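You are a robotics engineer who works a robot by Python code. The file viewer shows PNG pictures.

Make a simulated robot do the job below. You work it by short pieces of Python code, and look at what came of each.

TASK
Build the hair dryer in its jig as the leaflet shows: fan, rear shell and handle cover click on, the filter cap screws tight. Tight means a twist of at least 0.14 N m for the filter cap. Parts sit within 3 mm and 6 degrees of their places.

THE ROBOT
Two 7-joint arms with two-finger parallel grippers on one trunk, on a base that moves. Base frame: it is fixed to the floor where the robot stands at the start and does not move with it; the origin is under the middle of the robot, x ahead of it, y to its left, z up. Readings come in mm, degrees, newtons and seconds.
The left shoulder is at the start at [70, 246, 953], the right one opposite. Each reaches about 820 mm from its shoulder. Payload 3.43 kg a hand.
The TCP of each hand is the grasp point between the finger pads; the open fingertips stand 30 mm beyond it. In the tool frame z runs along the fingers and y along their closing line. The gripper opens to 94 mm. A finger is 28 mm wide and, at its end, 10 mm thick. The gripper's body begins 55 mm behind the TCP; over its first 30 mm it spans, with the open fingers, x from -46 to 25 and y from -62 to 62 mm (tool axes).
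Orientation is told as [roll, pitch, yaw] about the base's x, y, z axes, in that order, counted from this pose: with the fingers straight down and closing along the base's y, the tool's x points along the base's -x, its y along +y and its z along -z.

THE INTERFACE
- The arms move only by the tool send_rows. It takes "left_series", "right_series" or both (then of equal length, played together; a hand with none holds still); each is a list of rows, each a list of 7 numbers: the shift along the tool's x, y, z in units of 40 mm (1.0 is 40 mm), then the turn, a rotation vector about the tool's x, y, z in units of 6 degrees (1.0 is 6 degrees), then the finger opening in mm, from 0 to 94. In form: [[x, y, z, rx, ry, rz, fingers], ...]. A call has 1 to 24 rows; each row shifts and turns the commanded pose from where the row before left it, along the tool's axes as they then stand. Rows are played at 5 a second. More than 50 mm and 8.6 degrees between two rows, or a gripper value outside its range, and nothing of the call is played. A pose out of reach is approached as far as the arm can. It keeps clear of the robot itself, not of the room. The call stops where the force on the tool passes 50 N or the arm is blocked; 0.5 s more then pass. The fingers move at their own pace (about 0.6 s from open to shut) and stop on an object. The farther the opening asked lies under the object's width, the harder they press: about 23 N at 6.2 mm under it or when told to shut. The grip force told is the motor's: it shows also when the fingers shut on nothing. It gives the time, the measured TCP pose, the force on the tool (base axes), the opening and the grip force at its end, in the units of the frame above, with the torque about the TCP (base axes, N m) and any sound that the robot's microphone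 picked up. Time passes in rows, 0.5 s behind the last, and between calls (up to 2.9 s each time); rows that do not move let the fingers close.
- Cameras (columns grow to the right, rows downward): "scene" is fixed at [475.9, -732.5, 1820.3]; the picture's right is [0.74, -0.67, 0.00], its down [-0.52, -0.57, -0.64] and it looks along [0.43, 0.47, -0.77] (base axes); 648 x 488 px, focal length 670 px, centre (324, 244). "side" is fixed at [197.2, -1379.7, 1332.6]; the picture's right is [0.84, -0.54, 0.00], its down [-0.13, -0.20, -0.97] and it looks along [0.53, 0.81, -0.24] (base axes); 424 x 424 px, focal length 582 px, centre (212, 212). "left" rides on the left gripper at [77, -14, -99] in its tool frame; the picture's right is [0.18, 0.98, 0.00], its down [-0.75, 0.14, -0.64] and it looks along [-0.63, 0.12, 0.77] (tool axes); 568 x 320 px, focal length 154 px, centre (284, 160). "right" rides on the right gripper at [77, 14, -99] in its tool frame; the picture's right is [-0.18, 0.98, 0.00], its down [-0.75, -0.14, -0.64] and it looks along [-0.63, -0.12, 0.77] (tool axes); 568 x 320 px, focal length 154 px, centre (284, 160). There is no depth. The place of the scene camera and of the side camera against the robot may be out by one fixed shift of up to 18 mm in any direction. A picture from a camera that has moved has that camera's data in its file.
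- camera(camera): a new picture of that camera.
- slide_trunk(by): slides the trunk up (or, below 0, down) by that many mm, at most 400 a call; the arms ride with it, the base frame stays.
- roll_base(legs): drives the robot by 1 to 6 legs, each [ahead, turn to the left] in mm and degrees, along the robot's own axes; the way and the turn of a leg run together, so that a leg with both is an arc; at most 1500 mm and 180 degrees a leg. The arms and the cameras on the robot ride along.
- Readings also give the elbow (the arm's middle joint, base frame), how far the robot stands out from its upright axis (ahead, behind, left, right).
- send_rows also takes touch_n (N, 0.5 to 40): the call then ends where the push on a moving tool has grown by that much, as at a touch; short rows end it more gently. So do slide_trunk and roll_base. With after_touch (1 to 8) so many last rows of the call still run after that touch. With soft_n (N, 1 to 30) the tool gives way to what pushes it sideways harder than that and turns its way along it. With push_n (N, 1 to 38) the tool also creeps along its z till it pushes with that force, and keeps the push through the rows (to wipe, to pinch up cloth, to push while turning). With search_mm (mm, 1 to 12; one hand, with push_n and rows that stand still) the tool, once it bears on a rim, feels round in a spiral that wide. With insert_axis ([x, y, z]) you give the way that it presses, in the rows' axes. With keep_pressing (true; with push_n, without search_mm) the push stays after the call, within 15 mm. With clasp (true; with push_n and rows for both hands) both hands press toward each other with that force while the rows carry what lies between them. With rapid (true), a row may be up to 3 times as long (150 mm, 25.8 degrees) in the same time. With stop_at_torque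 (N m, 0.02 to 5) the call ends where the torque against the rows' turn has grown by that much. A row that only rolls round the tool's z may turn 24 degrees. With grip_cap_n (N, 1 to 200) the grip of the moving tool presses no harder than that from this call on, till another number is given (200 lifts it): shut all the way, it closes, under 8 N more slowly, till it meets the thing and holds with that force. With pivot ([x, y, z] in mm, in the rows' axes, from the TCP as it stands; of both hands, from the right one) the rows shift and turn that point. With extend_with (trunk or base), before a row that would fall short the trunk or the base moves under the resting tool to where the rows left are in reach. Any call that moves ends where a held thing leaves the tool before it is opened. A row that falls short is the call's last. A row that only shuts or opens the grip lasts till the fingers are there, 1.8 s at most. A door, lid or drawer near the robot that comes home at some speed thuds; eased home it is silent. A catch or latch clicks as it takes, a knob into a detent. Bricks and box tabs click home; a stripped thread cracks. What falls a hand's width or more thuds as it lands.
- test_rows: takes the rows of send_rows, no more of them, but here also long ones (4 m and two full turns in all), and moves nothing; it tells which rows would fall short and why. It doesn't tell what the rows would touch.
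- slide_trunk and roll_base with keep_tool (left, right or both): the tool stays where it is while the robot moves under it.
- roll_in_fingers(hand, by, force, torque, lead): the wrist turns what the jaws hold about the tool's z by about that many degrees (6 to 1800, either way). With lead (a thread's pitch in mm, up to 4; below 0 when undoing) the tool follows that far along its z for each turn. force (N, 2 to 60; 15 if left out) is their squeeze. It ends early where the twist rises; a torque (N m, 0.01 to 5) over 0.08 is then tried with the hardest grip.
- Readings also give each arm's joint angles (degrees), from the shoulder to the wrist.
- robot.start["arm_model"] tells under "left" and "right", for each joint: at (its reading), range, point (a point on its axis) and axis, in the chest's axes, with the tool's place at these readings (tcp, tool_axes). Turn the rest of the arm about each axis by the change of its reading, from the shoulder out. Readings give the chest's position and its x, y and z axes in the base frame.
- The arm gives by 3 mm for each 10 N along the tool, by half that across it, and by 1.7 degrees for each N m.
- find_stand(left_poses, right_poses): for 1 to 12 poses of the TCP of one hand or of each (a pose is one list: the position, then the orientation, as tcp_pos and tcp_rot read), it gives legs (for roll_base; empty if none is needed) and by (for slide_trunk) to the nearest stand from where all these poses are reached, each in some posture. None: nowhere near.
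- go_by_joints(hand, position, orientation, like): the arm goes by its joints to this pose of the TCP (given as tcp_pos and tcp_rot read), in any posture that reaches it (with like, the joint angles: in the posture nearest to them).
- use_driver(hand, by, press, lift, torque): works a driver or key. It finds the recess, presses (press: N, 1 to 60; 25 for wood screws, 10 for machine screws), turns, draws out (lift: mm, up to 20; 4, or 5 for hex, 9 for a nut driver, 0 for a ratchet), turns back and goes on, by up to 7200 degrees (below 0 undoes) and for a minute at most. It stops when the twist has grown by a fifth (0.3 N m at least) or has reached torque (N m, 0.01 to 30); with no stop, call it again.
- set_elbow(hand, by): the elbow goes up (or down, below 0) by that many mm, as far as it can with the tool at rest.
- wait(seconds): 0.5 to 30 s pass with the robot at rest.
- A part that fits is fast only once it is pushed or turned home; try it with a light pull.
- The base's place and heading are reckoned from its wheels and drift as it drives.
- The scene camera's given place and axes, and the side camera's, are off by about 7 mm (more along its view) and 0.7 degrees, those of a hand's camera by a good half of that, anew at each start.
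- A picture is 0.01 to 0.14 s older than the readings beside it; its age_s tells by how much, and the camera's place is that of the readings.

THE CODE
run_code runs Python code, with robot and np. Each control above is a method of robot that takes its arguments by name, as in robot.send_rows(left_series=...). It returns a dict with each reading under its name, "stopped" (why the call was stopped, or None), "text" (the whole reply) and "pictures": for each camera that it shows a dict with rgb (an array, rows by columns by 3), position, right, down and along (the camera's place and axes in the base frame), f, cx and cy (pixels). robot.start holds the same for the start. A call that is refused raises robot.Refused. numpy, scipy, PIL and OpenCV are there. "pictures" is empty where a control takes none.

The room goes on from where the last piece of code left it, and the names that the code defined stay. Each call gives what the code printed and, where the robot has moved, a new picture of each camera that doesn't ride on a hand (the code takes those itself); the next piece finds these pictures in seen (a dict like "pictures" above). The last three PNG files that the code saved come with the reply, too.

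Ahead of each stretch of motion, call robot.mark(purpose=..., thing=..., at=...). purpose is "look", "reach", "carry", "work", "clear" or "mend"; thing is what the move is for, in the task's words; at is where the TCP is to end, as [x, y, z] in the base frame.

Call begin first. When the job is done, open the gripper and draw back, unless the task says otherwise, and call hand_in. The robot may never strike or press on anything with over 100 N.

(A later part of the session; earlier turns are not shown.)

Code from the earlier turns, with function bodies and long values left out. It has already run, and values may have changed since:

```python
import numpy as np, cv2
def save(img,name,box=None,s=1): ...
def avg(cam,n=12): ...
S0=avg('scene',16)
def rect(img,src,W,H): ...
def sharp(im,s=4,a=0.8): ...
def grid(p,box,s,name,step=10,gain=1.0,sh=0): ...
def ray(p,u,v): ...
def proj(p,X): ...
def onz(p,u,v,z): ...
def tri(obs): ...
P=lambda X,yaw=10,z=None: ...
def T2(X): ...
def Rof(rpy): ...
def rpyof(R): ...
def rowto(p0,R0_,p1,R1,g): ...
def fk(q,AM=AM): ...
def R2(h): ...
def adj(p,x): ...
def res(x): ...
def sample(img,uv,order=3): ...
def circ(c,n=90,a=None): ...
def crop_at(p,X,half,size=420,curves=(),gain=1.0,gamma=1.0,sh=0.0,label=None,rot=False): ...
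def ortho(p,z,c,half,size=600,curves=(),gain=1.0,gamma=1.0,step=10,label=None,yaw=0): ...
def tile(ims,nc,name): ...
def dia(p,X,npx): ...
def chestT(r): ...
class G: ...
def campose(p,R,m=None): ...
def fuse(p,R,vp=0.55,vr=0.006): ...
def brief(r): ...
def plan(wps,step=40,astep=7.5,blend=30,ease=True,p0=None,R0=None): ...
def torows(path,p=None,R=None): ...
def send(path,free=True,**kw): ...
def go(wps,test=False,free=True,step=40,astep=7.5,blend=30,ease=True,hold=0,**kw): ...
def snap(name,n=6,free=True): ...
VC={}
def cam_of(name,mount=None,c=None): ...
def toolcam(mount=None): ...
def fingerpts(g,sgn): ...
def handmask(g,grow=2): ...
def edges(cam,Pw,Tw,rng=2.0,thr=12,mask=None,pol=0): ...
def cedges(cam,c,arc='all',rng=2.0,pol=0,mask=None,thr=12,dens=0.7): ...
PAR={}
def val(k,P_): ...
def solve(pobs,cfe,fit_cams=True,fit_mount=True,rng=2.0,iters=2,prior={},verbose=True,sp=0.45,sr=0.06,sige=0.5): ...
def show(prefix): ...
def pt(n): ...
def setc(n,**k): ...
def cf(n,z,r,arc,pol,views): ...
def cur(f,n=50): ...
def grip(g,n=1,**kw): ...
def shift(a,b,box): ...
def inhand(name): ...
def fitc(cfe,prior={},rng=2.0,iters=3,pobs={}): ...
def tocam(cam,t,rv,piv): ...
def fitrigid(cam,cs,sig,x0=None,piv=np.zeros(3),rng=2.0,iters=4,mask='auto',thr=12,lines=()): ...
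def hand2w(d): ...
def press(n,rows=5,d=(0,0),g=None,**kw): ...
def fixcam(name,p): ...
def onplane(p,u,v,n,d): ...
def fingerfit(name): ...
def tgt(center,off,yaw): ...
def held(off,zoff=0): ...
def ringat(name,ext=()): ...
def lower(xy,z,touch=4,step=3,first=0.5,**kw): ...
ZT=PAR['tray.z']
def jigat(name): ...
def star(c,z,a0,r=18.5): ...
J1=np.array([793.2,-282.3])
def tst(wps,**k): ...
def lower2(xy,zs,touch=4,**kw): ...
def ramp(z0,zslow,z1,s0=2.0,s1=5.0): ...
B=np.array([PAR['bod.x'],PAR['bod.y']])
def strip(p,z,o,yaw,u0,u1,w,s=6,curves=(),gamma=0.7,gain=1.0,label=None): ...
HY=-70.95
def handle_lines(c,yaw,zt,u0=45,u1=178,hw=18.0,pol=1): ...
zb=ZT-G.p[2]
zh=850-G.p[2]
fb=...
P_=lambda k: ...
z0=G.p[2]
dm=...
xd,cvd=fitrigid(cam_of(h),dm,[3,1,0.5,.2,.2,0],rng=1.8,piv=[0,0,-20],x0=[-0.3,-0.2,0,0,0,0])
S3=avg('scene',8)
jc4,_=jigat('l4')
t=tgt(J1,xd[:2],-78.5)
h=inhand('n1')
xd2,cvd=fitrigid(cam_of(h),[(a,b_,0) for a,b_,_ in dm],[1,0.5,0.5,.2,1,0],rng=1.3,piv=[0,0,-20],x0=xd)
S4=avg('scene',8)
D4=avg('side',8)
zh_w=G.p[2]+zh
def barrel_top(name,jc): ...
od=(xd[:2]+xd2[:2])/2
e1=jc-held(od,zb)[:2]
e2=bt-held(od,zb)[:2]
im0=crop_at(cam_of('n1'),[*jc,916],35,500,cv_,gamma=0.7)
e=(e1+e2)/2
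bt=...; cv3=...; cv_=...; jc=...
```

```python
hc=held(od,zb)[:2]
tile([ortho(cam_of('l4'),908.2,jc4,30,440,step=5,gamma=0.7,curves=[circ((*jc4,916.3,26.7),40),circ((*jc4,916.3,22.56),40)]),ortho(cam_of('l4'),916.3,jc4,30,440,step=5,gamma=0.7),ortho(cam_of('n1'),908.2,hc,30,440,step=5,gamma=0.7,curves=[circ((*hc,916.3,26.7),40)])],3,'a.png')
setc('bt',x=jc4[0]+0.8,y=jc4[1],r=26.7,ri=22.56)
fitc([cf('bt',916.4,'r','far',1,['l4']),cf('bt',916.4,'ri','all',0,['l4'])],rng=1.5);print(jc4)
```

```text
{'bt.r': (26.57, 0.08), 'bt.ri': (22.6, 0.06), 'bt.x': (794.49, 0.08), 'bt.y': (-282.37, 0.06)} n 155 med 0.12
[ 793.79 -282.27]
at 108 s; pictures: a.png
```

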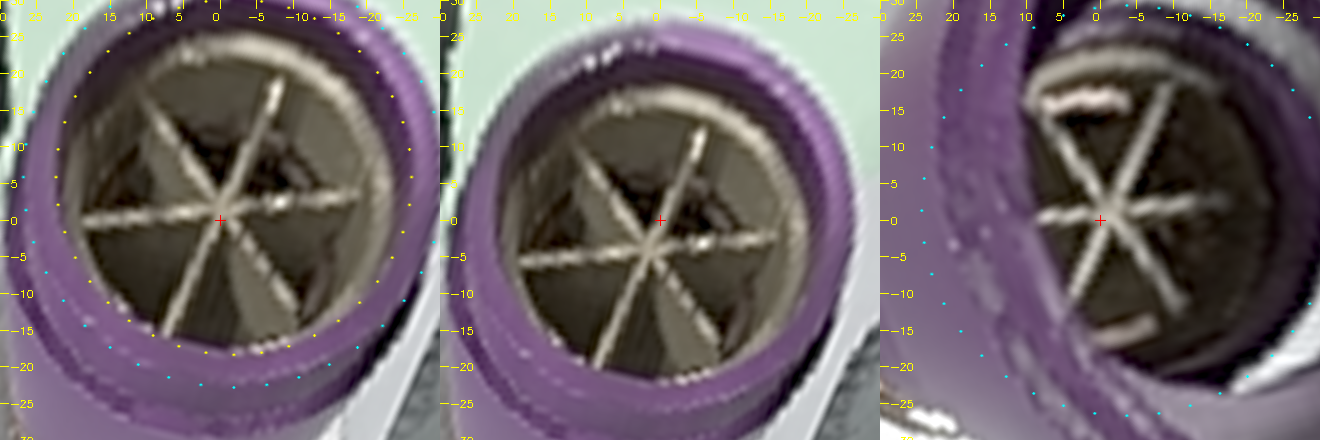

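```python
Rt=Rof([0,-0.05,-78.6]);xy=G.p[:2]+[0.45,-1.3]
r=send([(np.r_[xy,z],Rt,0) for z in ramp(G.p[2],969,960,2.2,3)],touch_n=4)
v=snap('n2',free=False);h=inhand('n2')
jc,cv3=jigat('n2');print('ring err',jc-held(od,zb)[:2],'bottom',G.p[2]+zb)
tile([crop_at(cam_of(h),[0,0,-40],62,600,[],gamma=0.7),ortho(cam_of('n2'),908.2,held(od,zb)[:2],30,600,step=5,gamma=0.7)],2,'a.png')
D4=avg('side',8);tile([crop_at(fixcam('D',D4),[810,-360,930],130,800,[],gain=1.2)],1,'c.png')
```

```text
t 110.8 stop stopped in row 11 (left hand): the force on the tool changed by as much as was asked; the commanded pose now lies on the row's line, as far along as the tool got | tcp [794.6, -282.0, 964.6] [-0.1, -0.4, -78.8] | est [ 794.6 -282.   964.6] [ -0.1  -0.4 -78.8] | F [0.3, 1.2, 0.3] T [0.09, 0.04, 0.01] | w 82.6 gf 23.3 | q [154.4, -12.9, -26.3, 110.4, 45.0, -63.3, -37.9] elb [539.9, -150.6, 1330.9] chest 1083.8
  >> left joints allow a turn about the tool's z of: [220.0, -30.0]
  >> stopped in row 11 (left hand): the force on the tool changed by as much as was asked; the commanded pose now lies on the row's line, as far along as the tool got
n2 cam-based tcp [ 794.3 -281.6  964.6] [ -0.11  -0.39 -78.65] est [ 794.6 -282.   964.6]
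pose [ 792.8  -282.76   -0.02    0.      0.      0.  ] sd [0.18 0.14 0.4  0.   0.   0.  ] n [32, 23] med [0.12, -0.09] mad 0.14
ring err [-1.54 -0.44] bottom 907.5167217603831
at 111 s; pictures: scene, side, a.png, c.png
```

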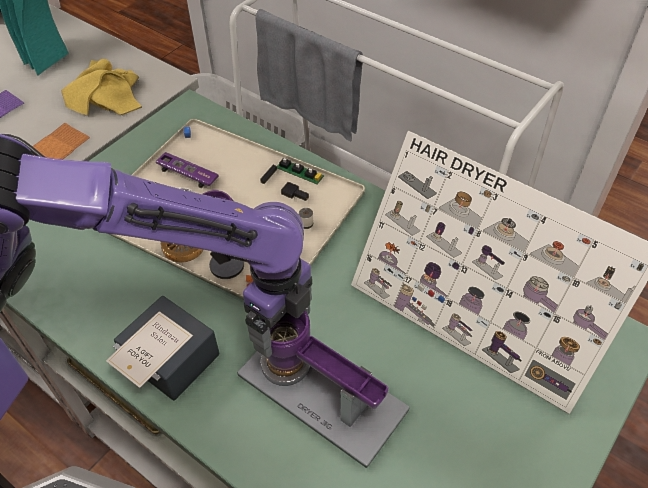

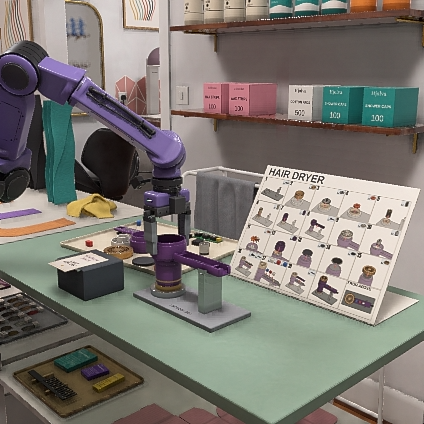

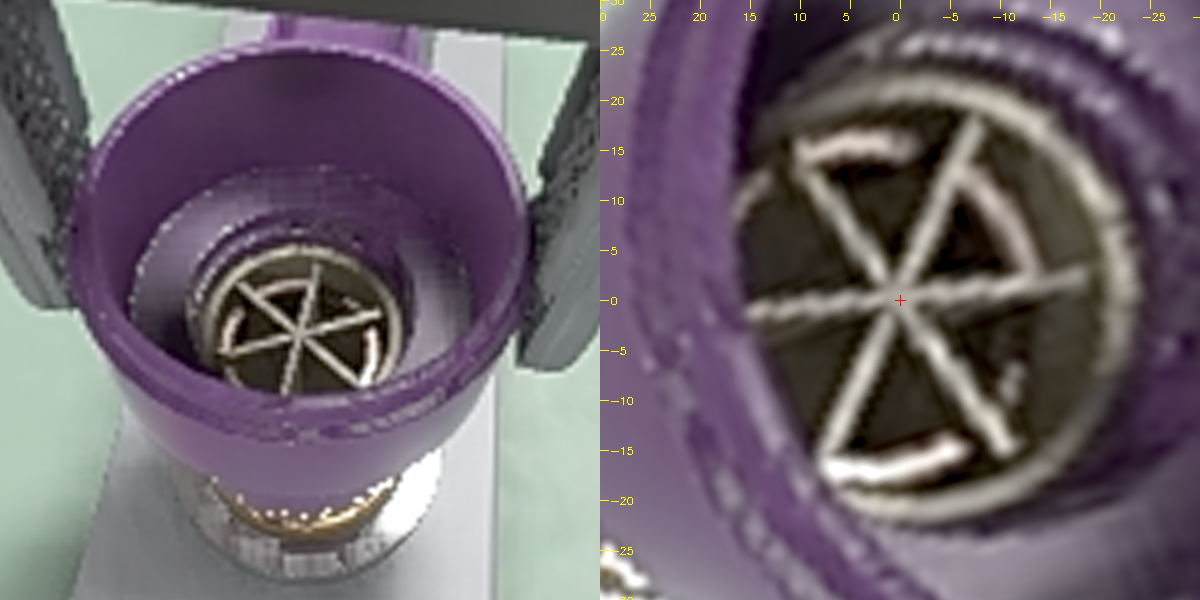

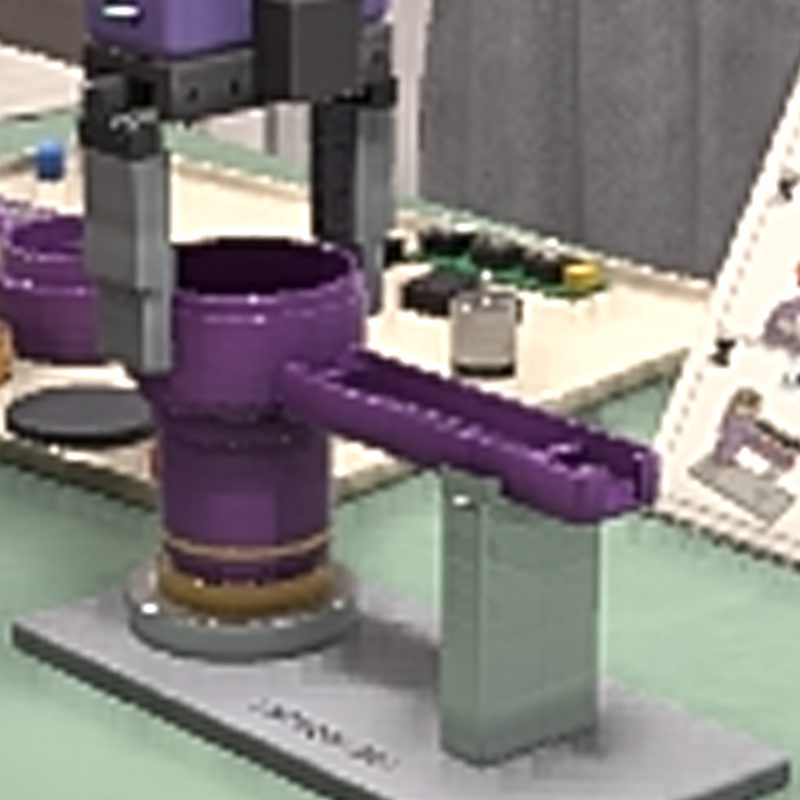

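```python
G.p=np.array([794.4,-281.8,964.6])
robot.mark(purpose='clear',thing='body with handle',at=[794,-282,1010])
send([(G.p.copy(),G.R.copy(),94)],free=False)
v=snap('n3',free=False)
DZ=907.2-ZT
def cupat(name,c,rng=1.8,parts=(0,1,2)):
    m=[((*c,P_('z1')+DZ,P_('ro')),'far',0),((*c,P_('z1')+DZ,P_('ri')),'all',0),((*c,P_('zs')+DZ,P_('rs')),'near',1)]
    x,cv_=fitrigid(cam_of(name),[m[i] for i in parts],[2,2,0.4,0,0,0],rng=rng);return c+x[:2],cv_
cc,cv_=cupat('n3',np.array([794.2,-282.3]));print('cup',cc)
im0=crop_at(cam_of('n3'),[*cc,940],60,440,cv_,gamma=0.7)
setc('mou',z1=835,r=35.3,rr=33.3)
fm=[cf('mou','z1','rr','all',1,['c1','c2','m1','e1','g1']),cf('mou',ZT,'r','near',1,['S','c1','c2','m1']),cf('mou','z2','ri','all',1,['S','c1','c2','m1']),cf('mou','z2','rh','all',-1,['S','c1','c2','m1'])]
fitc(fm)
M=np.array([PAR['mou.x'],PAR['mou.y']])
setc('mot',z1=853,r=13.7)
fo=[cf('mot',ZT,'r','near',1,['S','a2','a3','g1','g2']),cf('mot','z1','r','far',0,['S','a1','a3','g1','g2','k1'])];fitc(fo)
MO=np.array([PAR['mot.x'],PAR['mot.y']])
tile([im0]+[crop_at(cam_of(n),[*M,837],42,440,[cur(f) for f in fm],label=n) for n in('c2','m1')]+[crop_at(cam_of(n),[*MO,845],28,440,[cur(f,24) for f in fo]+[np.array([[*MO,z] for z in(855,860,865,870)])],label=n) for n in('g2','c2','k1')],3,'a.png')
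```

```text
t 111.3 stop None | tcp [794.3, -281.3, 964.6] [-0.2, -0.4, -78.7] | est [ 794.4 -281.8  964.6] [ -0.1  -0.4 -78.8] | F [0.4, 0.8, 0.7] T [0.0, -0.05, -0.02] | w 94.2 gf 0.1 | q [154.4, -13.0, -26.2, 110.4, 45.0, -63.3, -37.8] elb [536.6, -151.6, 1330.2] chest 1083.8
  >> left joints allow a turn about the tool's z of: [220.0, -30.0]
n3 cam-based tcp [ 792.9 -282.4  964.5] [ -0.06  -0.28 -78.66] est [ 794.4 -281.8  964.6]
pose [ 0.51  0.22  0.   -0.    0.    0.  ] sd [0.06 0.09 0.13 0.   0.   0.  ] n [44, 97, 19] med [-0.19, 0.03, 0.56] mad 0.19
cup [ 794.71 -282.08]
{'mou.r': (35.89, 0.07), 'mou.rh': (18.15, 0.05), 'mou.ri': (14.27, 0.05), 'mou.rr': (32.61, 0.03), 'mou.x': (869.64, 0.03), 'mou.y': (139.72, 0.03), 'mou.z1': (836.47, 0.07), 'mou.z2': (848.17, 0.07)} n 947 med 0.14
{'mot.r': (13.75, 0.09), 'mot.x': (1023.15, 0.09), 'mot.y': (-67.4, 0.11), 'mot.z1': (854.21, 0.29)} n 160 med 0.21
at 111 s; pictures: scene, side, a.png
```

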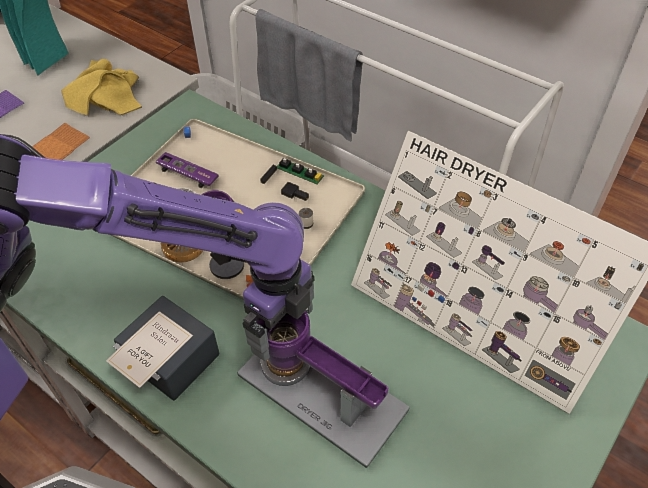

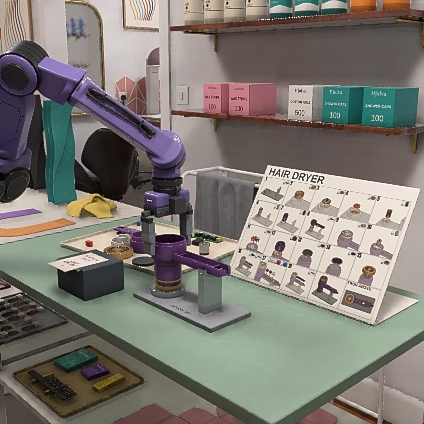

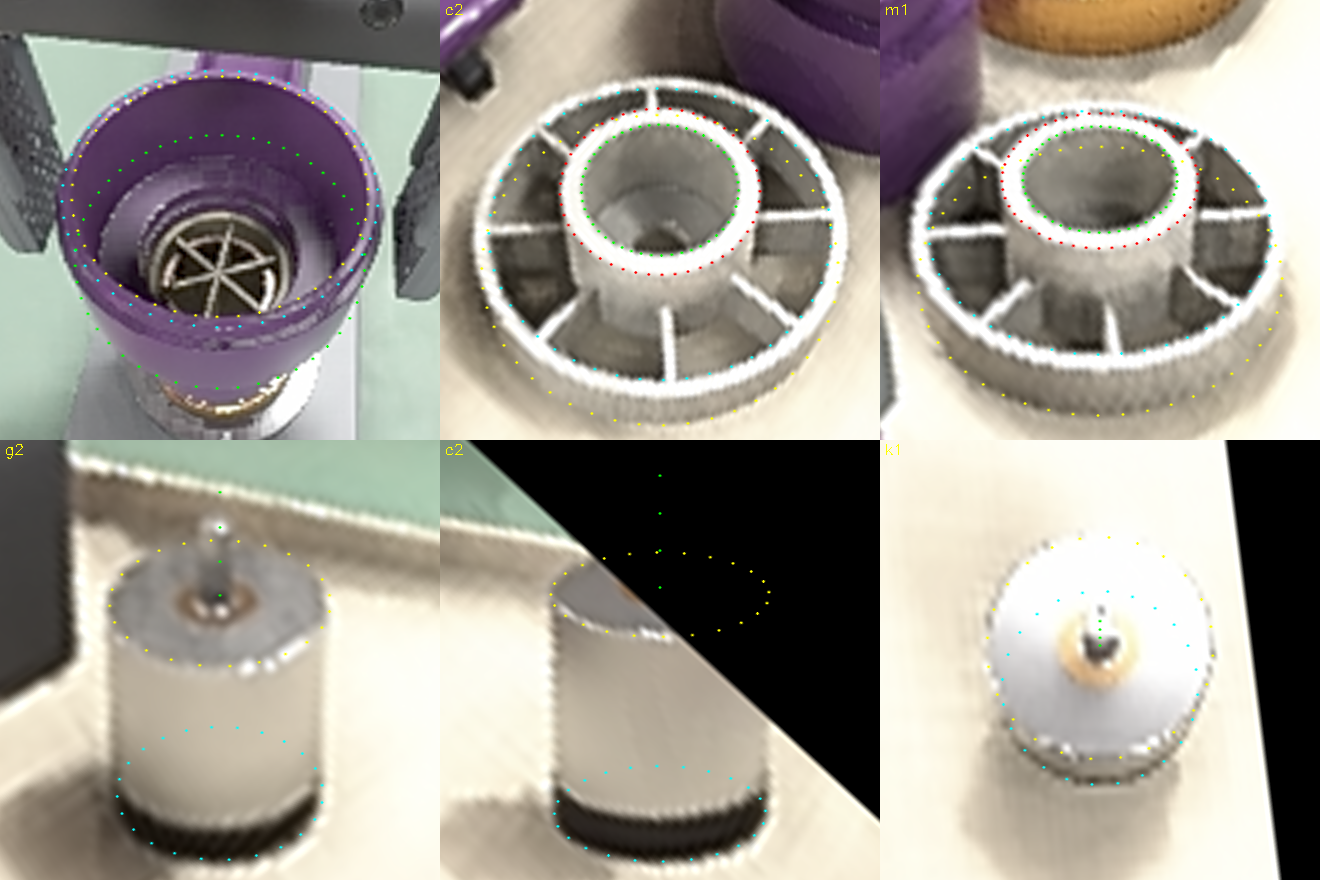

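```python
robot.mark(purpose='reach',thing='motor mount',at=[*M,870])
go([([794.4,-281.8,1015],None,94),([855,-70,990],[0,0,-68],48),([*M,945],[0,0,-60],48),([*M,900],None,48)],blend=45,hold=2,test=True)
v=snap('o1')
mm=lambda c,z0:[((*c,z0+836.47-ZT,32.61),'all',1),((*c,z0+848.17-ZT,14.27),'all',1),((*c,z0+848.17-ZT,18.15),'all',-1)]
xm,cvm=fitrigid(cam_of('o1'),mm(M,ZT),[3,3,0.7,0,0,0],rng=2.0)
tile([crop_at(cam_of('o1'),[*M,840],45,600,cvm)],1,'a.png')
```

```text
t 115.0 stop None | tcp [867.0, 139.5, 900.8] [0.5, 0.1, -60.0] | est [867.9 139.6 900.5] [  0.27   0.05 -60.  ] | F [-0.4, -0.4, -0.3] T [-0.02, 0.01, -0.01] | w 47.6 gf 0.0 | q [152.9, 21.4, -82.3, 116.4, 49.2, -51.6, -95.1] elb [687.3, -36.1, 1311.2] chest 1083.8
  >> left joints allow a turn about the tool's z of: [90.0, -270.0]
o1 cam-based tcp [868.  141.3 900.2] [  0.37   0.03 -60.  ] est [867.9 140.3 900.4]
pose [-0.1   0.28 -0.09 -0.    0.    0.  ] sd [0.09 0.11 0.26 0.   0.   0.  ] n [102, 56, 69] med [-0.06, 0.04, 0.08] mad 0.12
at 115 s; pictures: scene, side, a.png
```

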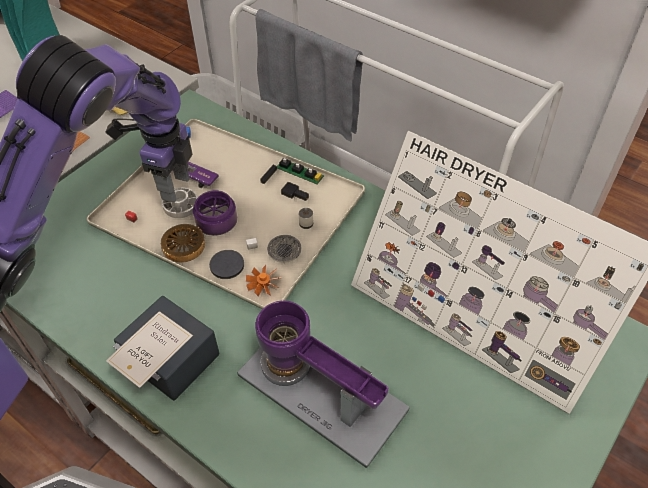

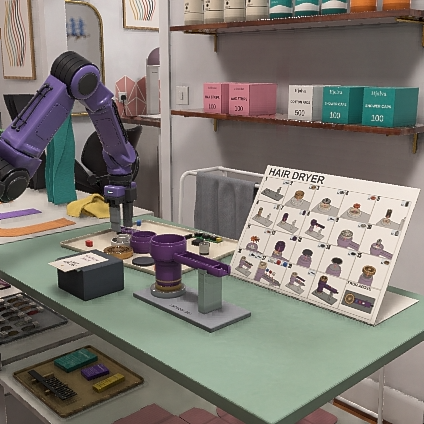

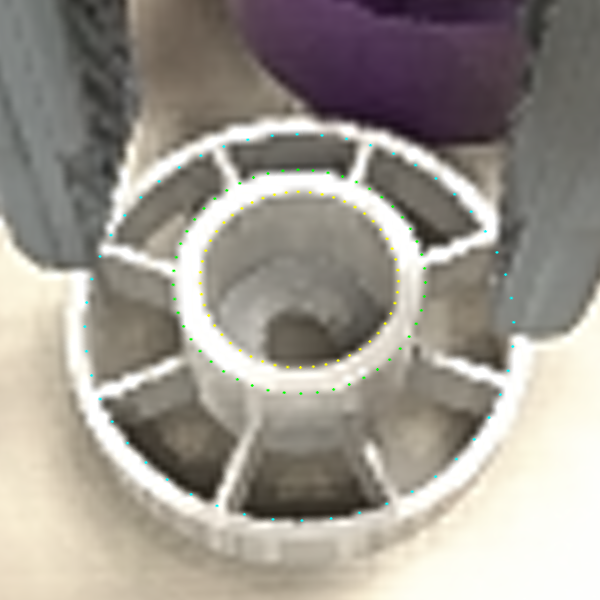

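```python
c=M+xm[:2];G.vr+=0.004
go([([*c,870.2],[-0.08,0,-60],46)],step=15,hold=1)
r=grip(0);v=snap('o2');h=inhand('o2')
zb=ZT-G.p[2]
xm,cvm=fitrigid(cam_of(h),mm((0,0),zb),[3,1,0.6,.3,.3,0],rng=2.0,piv=[0,0,zb])
im0=crop_at(cam_of(h),[0,0,-35],45,440,cvm)
J2=np.array([794.2,-282.3])
t=tgt(J2,xm[:2],-45)
robot.mark(purpose='carry',thing='motor mount',at=[*t,971])
r=go([([*G.p[:2],945],None),([865,-60,1005],[0,0,-52]),([*t,1026],[0,0,-45]),([*t,1011],None)],blend=60,hold=2,test=True)
v=snap('p1');h=inhand('p1')
xm2,cvm=fitrigid(cam_of(h),[(a,b_,0) for a,b_,_ in mm((0,0),zb)],[1,1,0.6,.3,.3,0],rng=1.3,piv=[0,0,zb],x0=xm)
cc,cv_=cupat('p1',J2,parts=(1,2));print('cup',cc,'err',cc-held(xm,zb)[:2],'bottom',G.p[2]+zb)
tile([im0,crop_at(cam_of(h),[0,0,-45],55,440,cvm,gamma=0.7),crop_at(cam_of('p1'),G.p-[0,0,55],55,440,cv_,gamma=0.7)],3,'a.png')
```

```text
t 116.2 stop None | tcp [869.9, 138.8, 870.9] [-0.2, 0.0, -60.2] | est [869.6 139.7 870.4] [ -0.14   0.   -60.1 ] | F [0.3, -0.3, 0.2] T [0.03, -0.02, -0.01] | w 45.3 gf 0.1 | q [152.5, 26.0, -79.9, 115.6, 49.1, -47.2, -97.0] elb [702.2, -26.1, 1297.0] chest 1083.8
  >> left joints allow a turn about the tool's z of: [90.0, -280.0]
t 117.1 stop None | tcp [869.5, 139.3, 870.9] [-0.2, 0.0, -60.2] | est [869.6 139.6 870.5] [ -0.16   0.   -60.14] | F [0.0, -0.4, -0.1] T [0.01, 0.01, 0.05] | w 34.2 gf 23.4 | q [152.5, 26.0, -80.0, 115.6, 49.0, -47.1, -97.1] elb [702.2, -26.1, 1297.0] chest 1083.8
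  >> left joints allow a turn about the tool's z of: [90.0, -280.0]
o2 cam-based tcp [870.2 140.2 871. ] [ -0.19   0.01 -60.06] est [869.7 139.7 870.6]
pose [-0.46 -0.23  0.41 -0.03 -0.15  0.  ] sd [0.17 0.12 0.23 0.26 0.2  0.  ] n [78, 58, 43] med [-0.04, -0.02, 0.18] mad 0.13
t 120.8 stop None | tcp [796.5, -282.4, 1011.9] [-0.1, 0.1, -44.7] | est [ 795.6 -282.4 1011.5] [ -0.03   0.03 -44.92] | F [-0.7, -0.4, -0.5] T [0.0, 0.01, -0.02] | w 34.2 gf 22.9 | q [157.5, -15.5, -28.9, 107.0, 47.5, -73.4, 0.0] elb [518.3, -145.6, 1334.2] chest 1083.9
  >> left joints allow a turn about the tool's z of: [260.0, -20.0]
p1 cam-based tcp [ 795.7 -282.6 1011.1] [ -0.06   0.18 -44.61] est [ 795.6 -282.5 1011.4]
pose [-0.44 -0.19  0.37 -0.02  0.24 -0.  ] sd [0.16 0.11 0.23 0.26 0.2  0.  ] n [81, 56, 43] med [0.01, -0.06, 0.05] mad 0.14
pose [ 0.46 -1.38  0.28 -0.   -0.   -0.  ] sd [0.12 0.12 0.29 0.   0.   0.  ] n [62, 26] med [-0.13, 0.18] mad 0.38
cup [ 794.66 -283.68] err [-0.44 -1.38] bottom 964.0288754846013
at 121 s; pictures: scene, side, a.png
```

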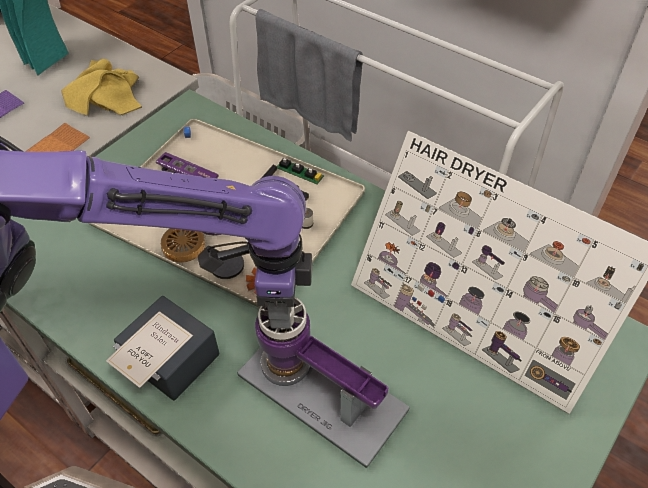

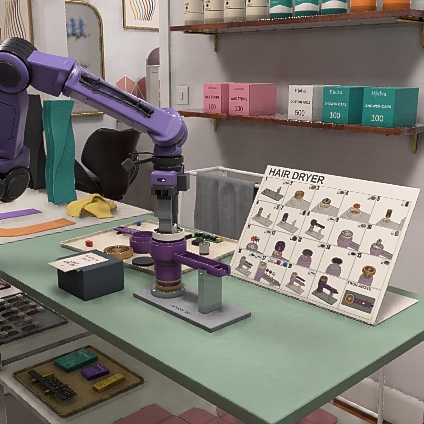

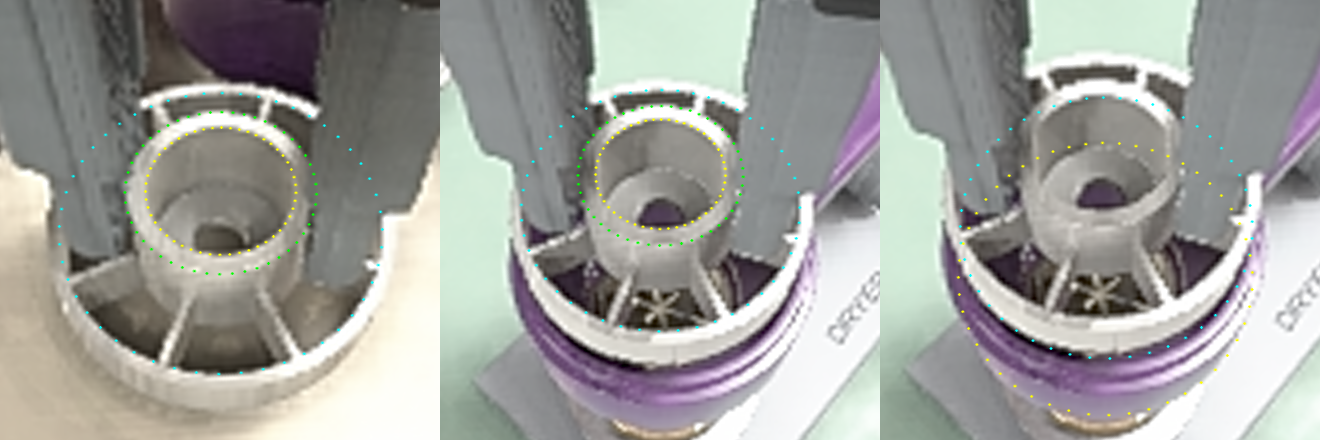

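```python
hc=held(xm,zb)[:2]
cn3=np.array([794.71,-282.08])
x,cv_=fitrigid(cam_of('p1'),[((*cc,P_('z1')+DZ,P_('ri')),'near',1),((*cc,P_('zs')+DZ,P_('rs')),'near',0)],[2,2,0.3,0,0,0],rng=1.2);print(cc+x[:2]-hc)
tile([ortho(cam_of('n3'),908.2,cn3,15,400,step=5,gamma=0.7),ortho(cam_of('p1'),908.2,hc,15,400,step=5,gamma=0.7)],2,'a.png')
tile([ortho(cam_of('p1'),958.4,hc,50,900,step=5,gamma=0.7,curves=[circ((*hc,958.4,35.94),60),circ((*hc,958.4,38.25),60),circ((*hc,952,42),60)],yaw=-45)],1,'b.png')
```

```text
pose [-0.82  1.27 -0.07 -0.    0.    0.  ] sd [0.12 0.12 0.29 0.   0.   0.  ] n [44, 33] med [-0.01, 0.16] mad 0.29
[-1.26 -0.12]
at 121 s; pictures: a.png, b.png
```

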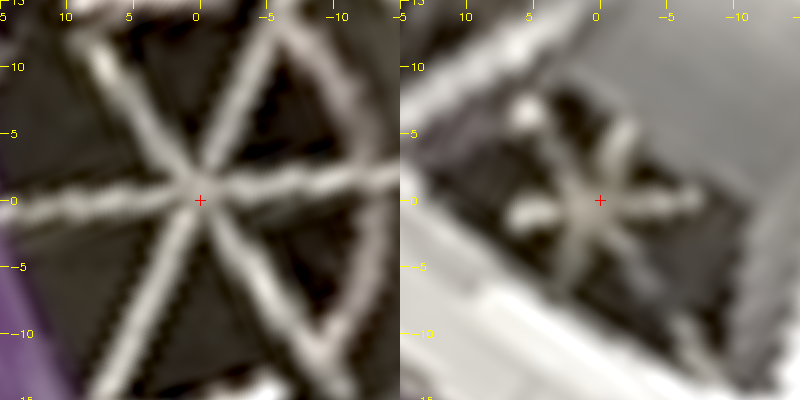

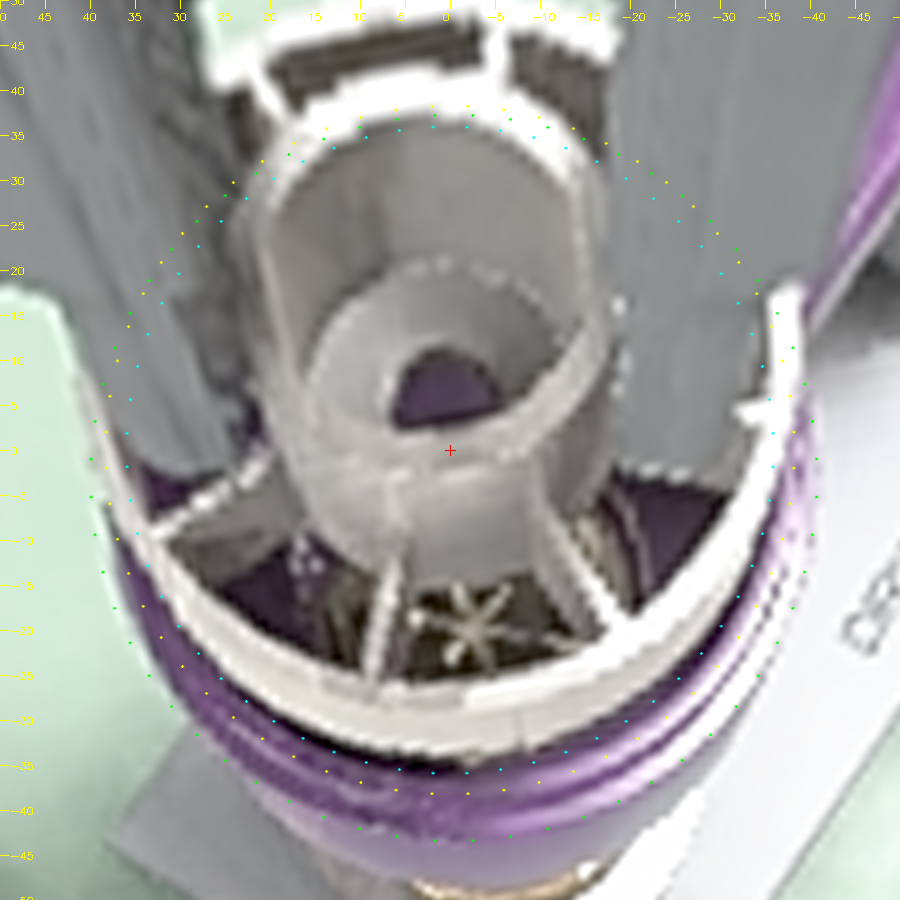

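```python
r=lower2(G.p[:2]+[-1.35,0.15],ramp(G.p[2],1001,965,2.0,4.5),touch=4)
v=snap('p2',free=False);h=inhand('p2')
cc,cv_=cupat('p2',J2,parts=(1,2),rng=1.5);print('cup',cc,'err',cc-held(xm,zb)[:2],'bottom',G.p[2]+zb)
tile([crop_at(cam_of('p2'),G.p-[0,0,30],55,600,cv_,gamma=0.7)],1,'a.png')
```

```text
t 124.4 stop stopped in row 15 (left hand): the force on the tool changed by as much as was asked; the commanded pose now lies on the row's line, as far along as the tool got | tcp [795.5, -284.0, 969.9] [-0.1, 0.1, -44.7] | est [ 795.5 -284.   969.9] [ -0.1   0.1 -44.7] | F [0.6, -0.4, 1.5] T [0.0, 0.0, -0.01] | w 34.1 gf 22.6 | q [155.1, -12.2, -25.7, 109.6, 43.3, -64.4, -1.8] elb [541.7, -148.1, 1330.9] chest 1083.8
  >> left joints allow a turn about the tool's z of: [250.0, -30.0]
  >> stopped in row 15 (left hand): the force on the tool changed by as much as was asked; the commanded pose now lies on the row's line, as far along as the tool got
p2 cam-based tcp [ 795.  -283.5  970.6] [ -0.11   0.11 -44.69] est [ 795.5 -284.   969.9]
pose [ 0.67 -1.07 -0.21  0.    0.   -0.  ] sd [0.1  0.12 0.26 0.   0.   0.  ] n [59, 16] med [-0.04, 0.36] mad 0.2
cup [ 794.87 -283.37] err [-0.03  0.47] bottom 922.5777935886873
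at 124 s; pictures: scene, side, a.png
```

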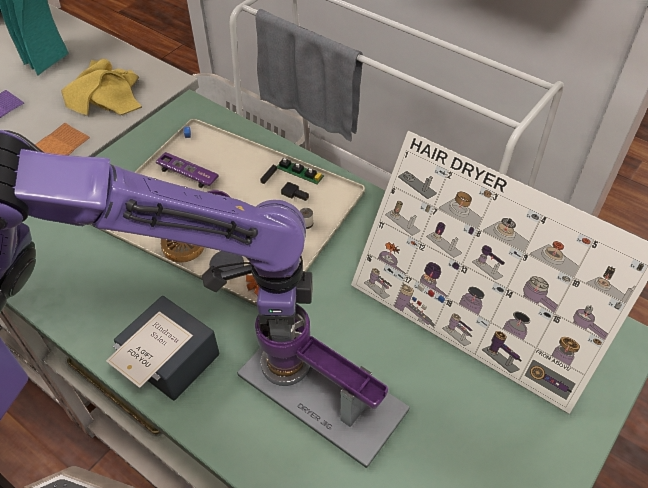

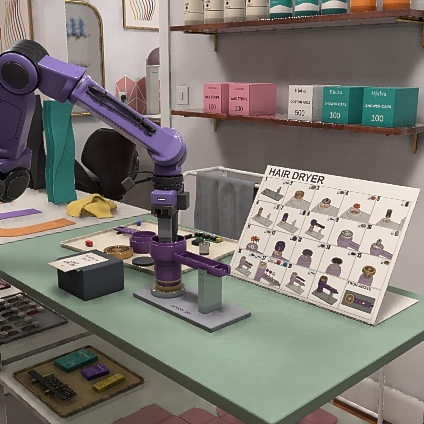

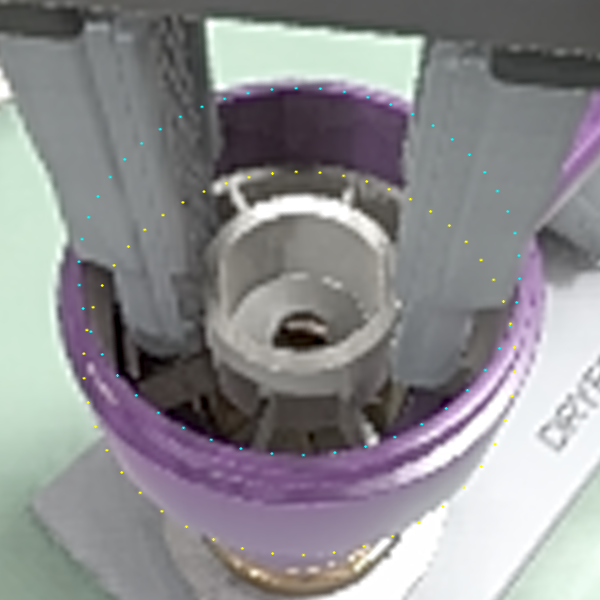

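```python
G.p=np.array([795.2,-283.6,970.2])
robot.mark(purpose='clear',thing='motor mount',at=[795,-283,1015])
send([(G.p.copy(),G.R.copy(),41)],free=False)
v=snap('p3',free=False)
ZM=922.9
xm3,cvm=fitrigid(cam_of('p3'),[(a,b_,0) for a,b_,_ in mm(cc,ZM)[1:]],[1,1,1,0,0,0],rng=1.5);print('hub',cc+xm3[:2])
im0=crop_at(cam_of('p3'),[*cc,940],30,440,cvm,gamma=0.9)
im1=crop_at(cam_of('ho2'),[0,0,-35],24,440,[circ((xm[0],xm[1],zb+k,14.27),40) for k in(3,6,9)])
robot.mark(purpose='reach',thing='motor',at=[*MO,879])
go([([795.2,-283.6,1000],None,41),([795.2,-283.6,1018],None,41),([*(MO-[25,15]),950],[0,0,-30],42),([*MO,912],None,42)],blend=25,hold=2,test=True)
v=snap('q1')
om=lambda c,z0:[((*c,z0,13.75),'near',1),((*c,z0+30.9,13.75),'far',0)]
xo,cvo=fitrigid(cam_of('q1'),om(MO,ZT),[3,3,0.5,0,0,0],rng=2.5)
tile([im0,im1,crop_at(cam_of('q1'),[*MO,843],28,440,cvo)],3,'a.png')
```

```text
t 125.2 stop None | tcp [795.5, -284.0, 969.7] [-0.1, 0.1, -44.7] | est [ 795.2 -283.6  970.2] [ -0.1   0.1 -44.7] | F [1.0, -0.2, 0.0] T [0.04, 0.0, 0.0] | w 39.8 gf 0.0 | q [155.1, -12.2, -25.7, 109.6, 43.3, -64.4, -1.8] elb [541.7, -148.1, 1330.9] chest 1083.9
  >> left joints allow a turn about the tool's z of: [250.0, -30.0]
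p3 cam-based tcp [ 794.9 -283.5  970.4] [ -0.11   0.13 -44.7 ] est [ 795.2 -283.6  970.2]
pose [ 0.17 -0.4   0.01  0.    0.   -0.  ] sd [0.19 0.16 0.36 0.   0.   0.  ] n [61, 62] med [-0.07, 0.07] mad 0.13
hub [ 795.04 -283.77]
t 128.2 stop None | tcp [1023.7, -67.9, 912.1] [0.1, 0.2, -30.2] | est [1023.5  -67.7  912.1] [  0.05   0.11 -30.11] | F [0.7, 0.1, 0.8] T [0.04, 0.0, -0.01] | w 42.0 gf 0.1 | q [140.8, 27.4, -49.3, 79.6, 35.3, -66.8, -14.2] elb [726.8, -68.2, 1262.9] chest 1083.5
  >> left joints allow a turn about the tool's z of: [190.0, -200.0]
q1 cam-based tcp [1024.   -67.8  912.9] [ -0.09   0.22 -30.08] est [1023.7  -67.7  912.4]
pose [-0.63  0.16  0.12 -0.   -0.    0.  ] sd [0.23 0.15 0.43 0.   0.   0.  ] n [19, 28] med [-0.07, -0.03] mad 0.08
at 128 s; pictures: scene, side, a.png
```

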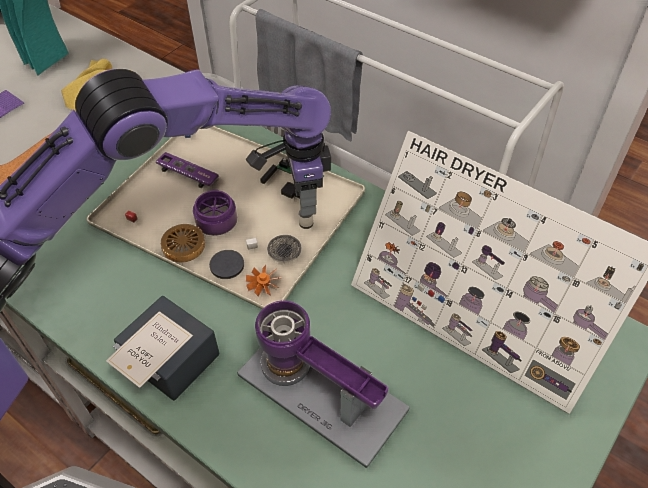

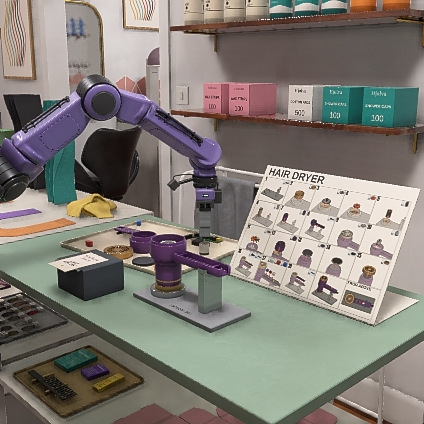

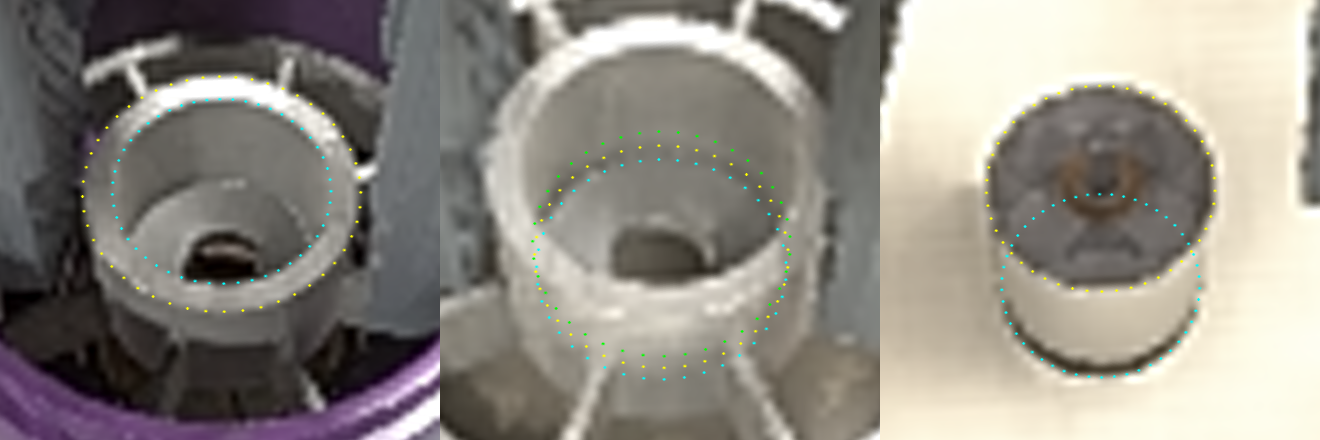

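```python
c=MO+xo[:2];G.vr+=0.003
go([([*c,877],[0,-0.05,-30],38)],step=16,hold=1)
r=grip(0);v=snap('q2');h=inhand('q2')
zb=ZT-G.p[2]
xo,cvo=fitrigid(cam_of(h),om((0,0),zb),[3,1,0.5,.2,.2,0],rng=2.0,piv=[0,0,zb])
im0=crop_at(cam_of(h),[0,0,-35],28,440,cvo)
J2=np.array([794.4,-282.8])
t=tgt(J2,xo[:2],-35)
robot.mark(purpose='carry',thing='motor',at=[*t,982])
r=go([([*G.p[:2],940],None),([900,-175,1015],[0,0,-33]),([*t,1030],[0,0,-35]),([*t,1007],None)],blend=60,hold=2,test=True)
v=snap('r1');h=inhand('r1')
xo2,cvo=fitrigid(cam_of(h),[(a,b_,0) for a,b_,_ in om((0,0),zb)],[1,1,0.4,.2,.2,0],rng=1.2,piv=[0,0,zb],x0=xo)
def mountat(name,c,parts=(0,2),rng=2):
    m=mm(c,ZM);m=[m[0],m[1],(m[2][0],'near',-1)]
    x,cv_=fitrigid(cam_of(name),[m[i] for i in parts],[2,2,0.5,0,0,0],rng=rng);return c+x[:2],cv_
cc,cv_=cupat('r1',J2,parts=(0,1),rng=1.5);mc,cv2_=mountat('r1',cc);print('cup err',cc-held(xo,zb)[:2],'mount err',mc-held(xo,zb)[:2],'bottom',G.p[2]+zb)
tile([im0,crop_at(cam_of(h),[0,0,-40],30,440,cvo,gamma=0.8),crop_at(cam_of('r1'),G.p-[0,0,55],45,440,cv_+cv2_,gamma=0.8)],3,'a.png')
tile([crop_at(cam_of('r1'),G.p-[0,0,55],45,800,cv2_,gamma=0.8)],1,'b.png')
```

```text
t 129.5 stop None | tcp [1021.9, -66.2, 876.2] [-0.1, -0.2, -30.2] | est [1022.3  -66.9  876.8] [ -0.05  -0.12 -30.1 ] | F [0.0, 0.2, -0.7] T [0.01, 0.01, -0.01] | w 38.0 gf 0.0 | q [138.0, 29.6, -47.3, 80.9, 34.5, -61.0, -17.0] elb [737.8, -70.3, 1249.6] chest 1083.5
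  >> left joints allow a turn about the tool's z of: [190.0, -200.0]
t 130.0 stop None | tcp [1022.1, -66.2, 876.5] [-0.1, -0.2, -30.2] | est [1022.3  -66.8  876.7] [ -0.07  -0.15 -30.13] | F [0.1, -0.9, 0.2] T [0.03, -0.03, -0.05] | w 26.8 gf 23.2 | q [138.1, 29.6, -47.3, 80.8, 34.5, -61.1, -16.9] elb [737.8, -70.3, 1249.6] chest 1083.4
  >> left joints allow a turn about the tool's z of: [190.0, -200.0]
q2 cam-based tcp [1022.4  -66.5  876.1] [ -0.13  -0.21 -30.08] est [1022.3  -66.7  876.6]
pose [ 1.53 -0.15  0.35  0.01  0.04 -0.  ] sd [0.25 0.17 0.4  0.2  0.2  0.  ] n [21, 18] med [-0.08, -0.07] mad 0.09
t 133.2 stop None | tcp [791.3, -280.2, 1008.1] [0.1, 0.1, -34.7] | est [ 792.5 -281.2 1007.4] [  0.03   0.03 -34.92] | F [-0.1, -0.8, -0.8] T [-0.01, -0.03, -0.04] | w 26.8 gf 22.7 | q [158.0, -15.0, -28.0, 108.2, 46.1, -71.8, 10.2] elb [522.1, -140.7, 1337.0] chest 1084.3
  >> left joints allow a turn about the tool's z of: [270.0, -20.0]
r1 cam-based tcp [ 791.6 -280.6 1007. ] [  0.15   0.19 -34.62] est [ 792.2 -281.  1007.3]
pose [ 1.49 -0.01  0.68  0.02  0.11  0.  ] sd [0.27 0.21 0.35 0.2  0.2  0.  ] n [17, 18] med [-0.53, -0.21] mad 0.26
pose [-1.46 -0.91  0.31 -0.   -0.   -0.  ] sd [0.12 0.12 0.27 0.   0.   0.  ] n [24, 65] med [-0.14, -0.0] mad 0.2
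pose [ 0.85  0.18 -0.18  0.    0.    0.  ] sd [0.18 0.17 0.44 0.   0.   0.  ] n [28, 24] med [0.24, 0.01] mad 0.29
cup err [-0.44 -1.78] mount err [ 0.41 -1.6 ] bottom 954.0062794148051
at 133 s; pictures: scene, side, a.png, b.png
```

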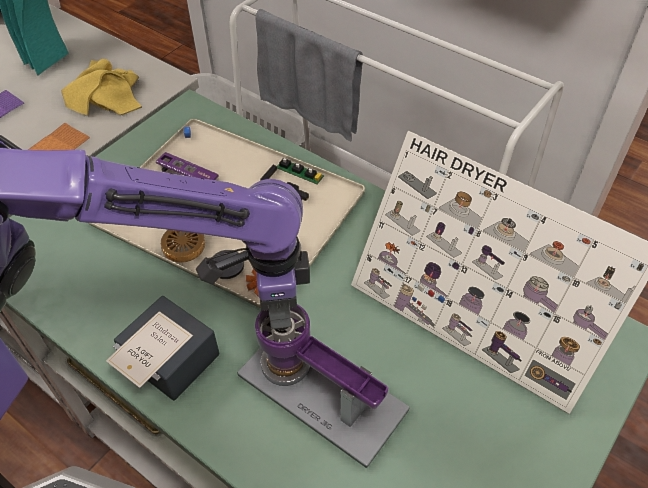

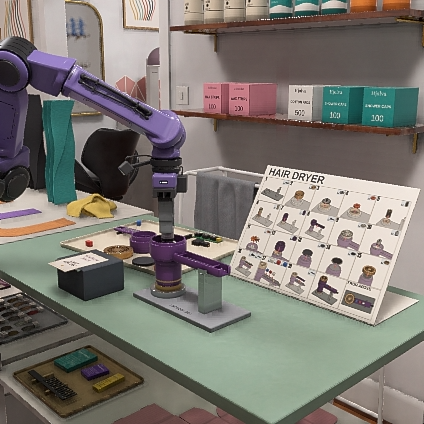

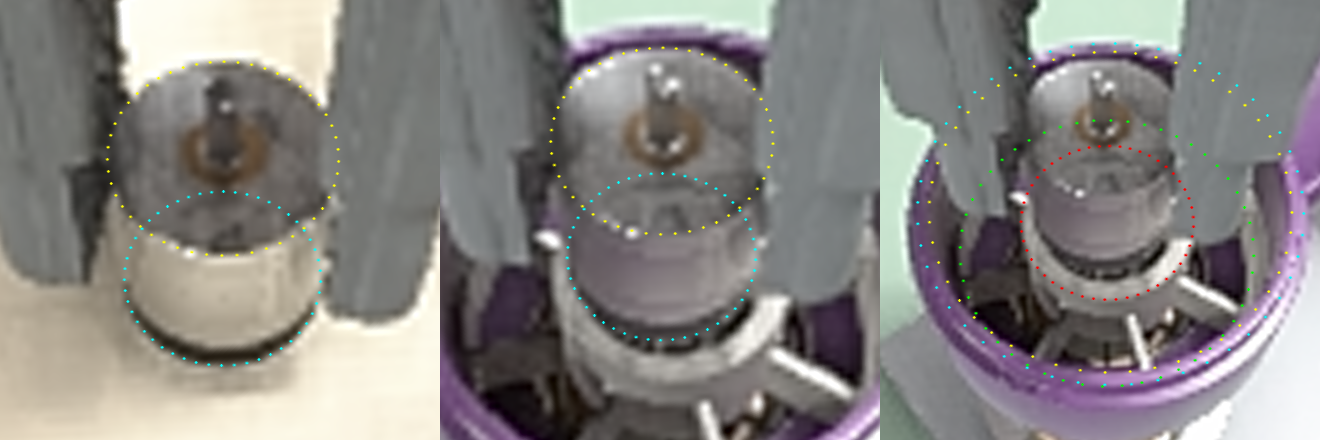

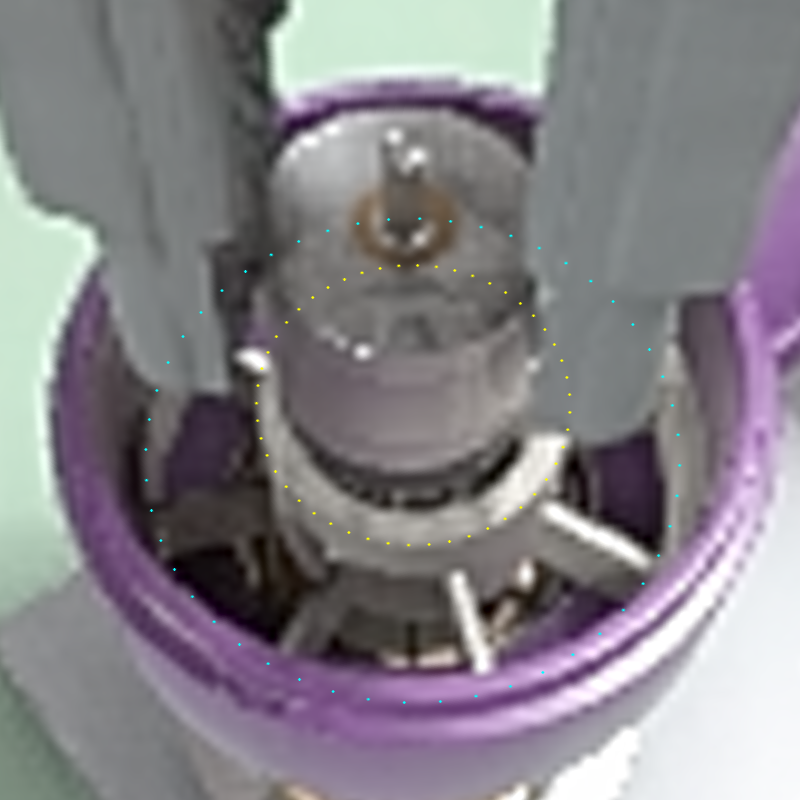

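```python
r=lower2(G.p[:2]+[0.05,-1.8],ramp(G.p[2],997,977,2.0,4),touch=4)
v=snap('r2',free=False);h=inhand('r2')
cc,cv_=cupat('r2',J2,parts=(0,1),rng=1.5);print('cup',cc,'err',cc-held(xo,zb)[:2],'bottom',G.p[2]+zb)
tile([crop_at(cam_of('r2'),G.p-[0,0,30],45,600,cv_,gamma=0.7)],1,'a.png')
```

```text
t 136.3 stop stopped in row 12 (left hand): the force on the tool changed by as much as was asked; the commanded pose now lies on the row's line, as far along as the tool got | tcp [792.6, -283.8, 979.7] [0.1, 0.1, -34.7] | est [ 792.6 -283.8  979.7] [  0.1   0.1 -34.7] | F [1.6, -0.3, 1.7] T [-0.02, -0.01, -0.02] | w 26.8 gf 22.9 | q [156.3, -12.6, -25.6, 109.2, 43.0, -66.1, 9.7] elb [535.3, -142.5, 1330.3] chest 1083.4
  >> left joints allow a turn about the tool's z of: [260.0, -30.0]
  >> stopped in row 12 (left hand): the force on the tool changed by as much as was asked; the commanded pose now lies on the row's line, as far along as the tool got
r2 cam-based tcp [ 793.2 -285.8  980.1] [  0.15   0.16 -34.46] est [ 792.6 -283.8  979.7]
pose [-1.06 -0.54 -0.12  0.    0.   -0.  ] sd [0.11 0.1  0.22 0.   0.   0.  ] n [22, 66] med [-0.02, 0.03] mad 0.19
cup [ 793.34 -283.34] err [-0.41  1.32] bottom 926.3991961573792
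at 136 s; pictures: scene, side, a.png
```

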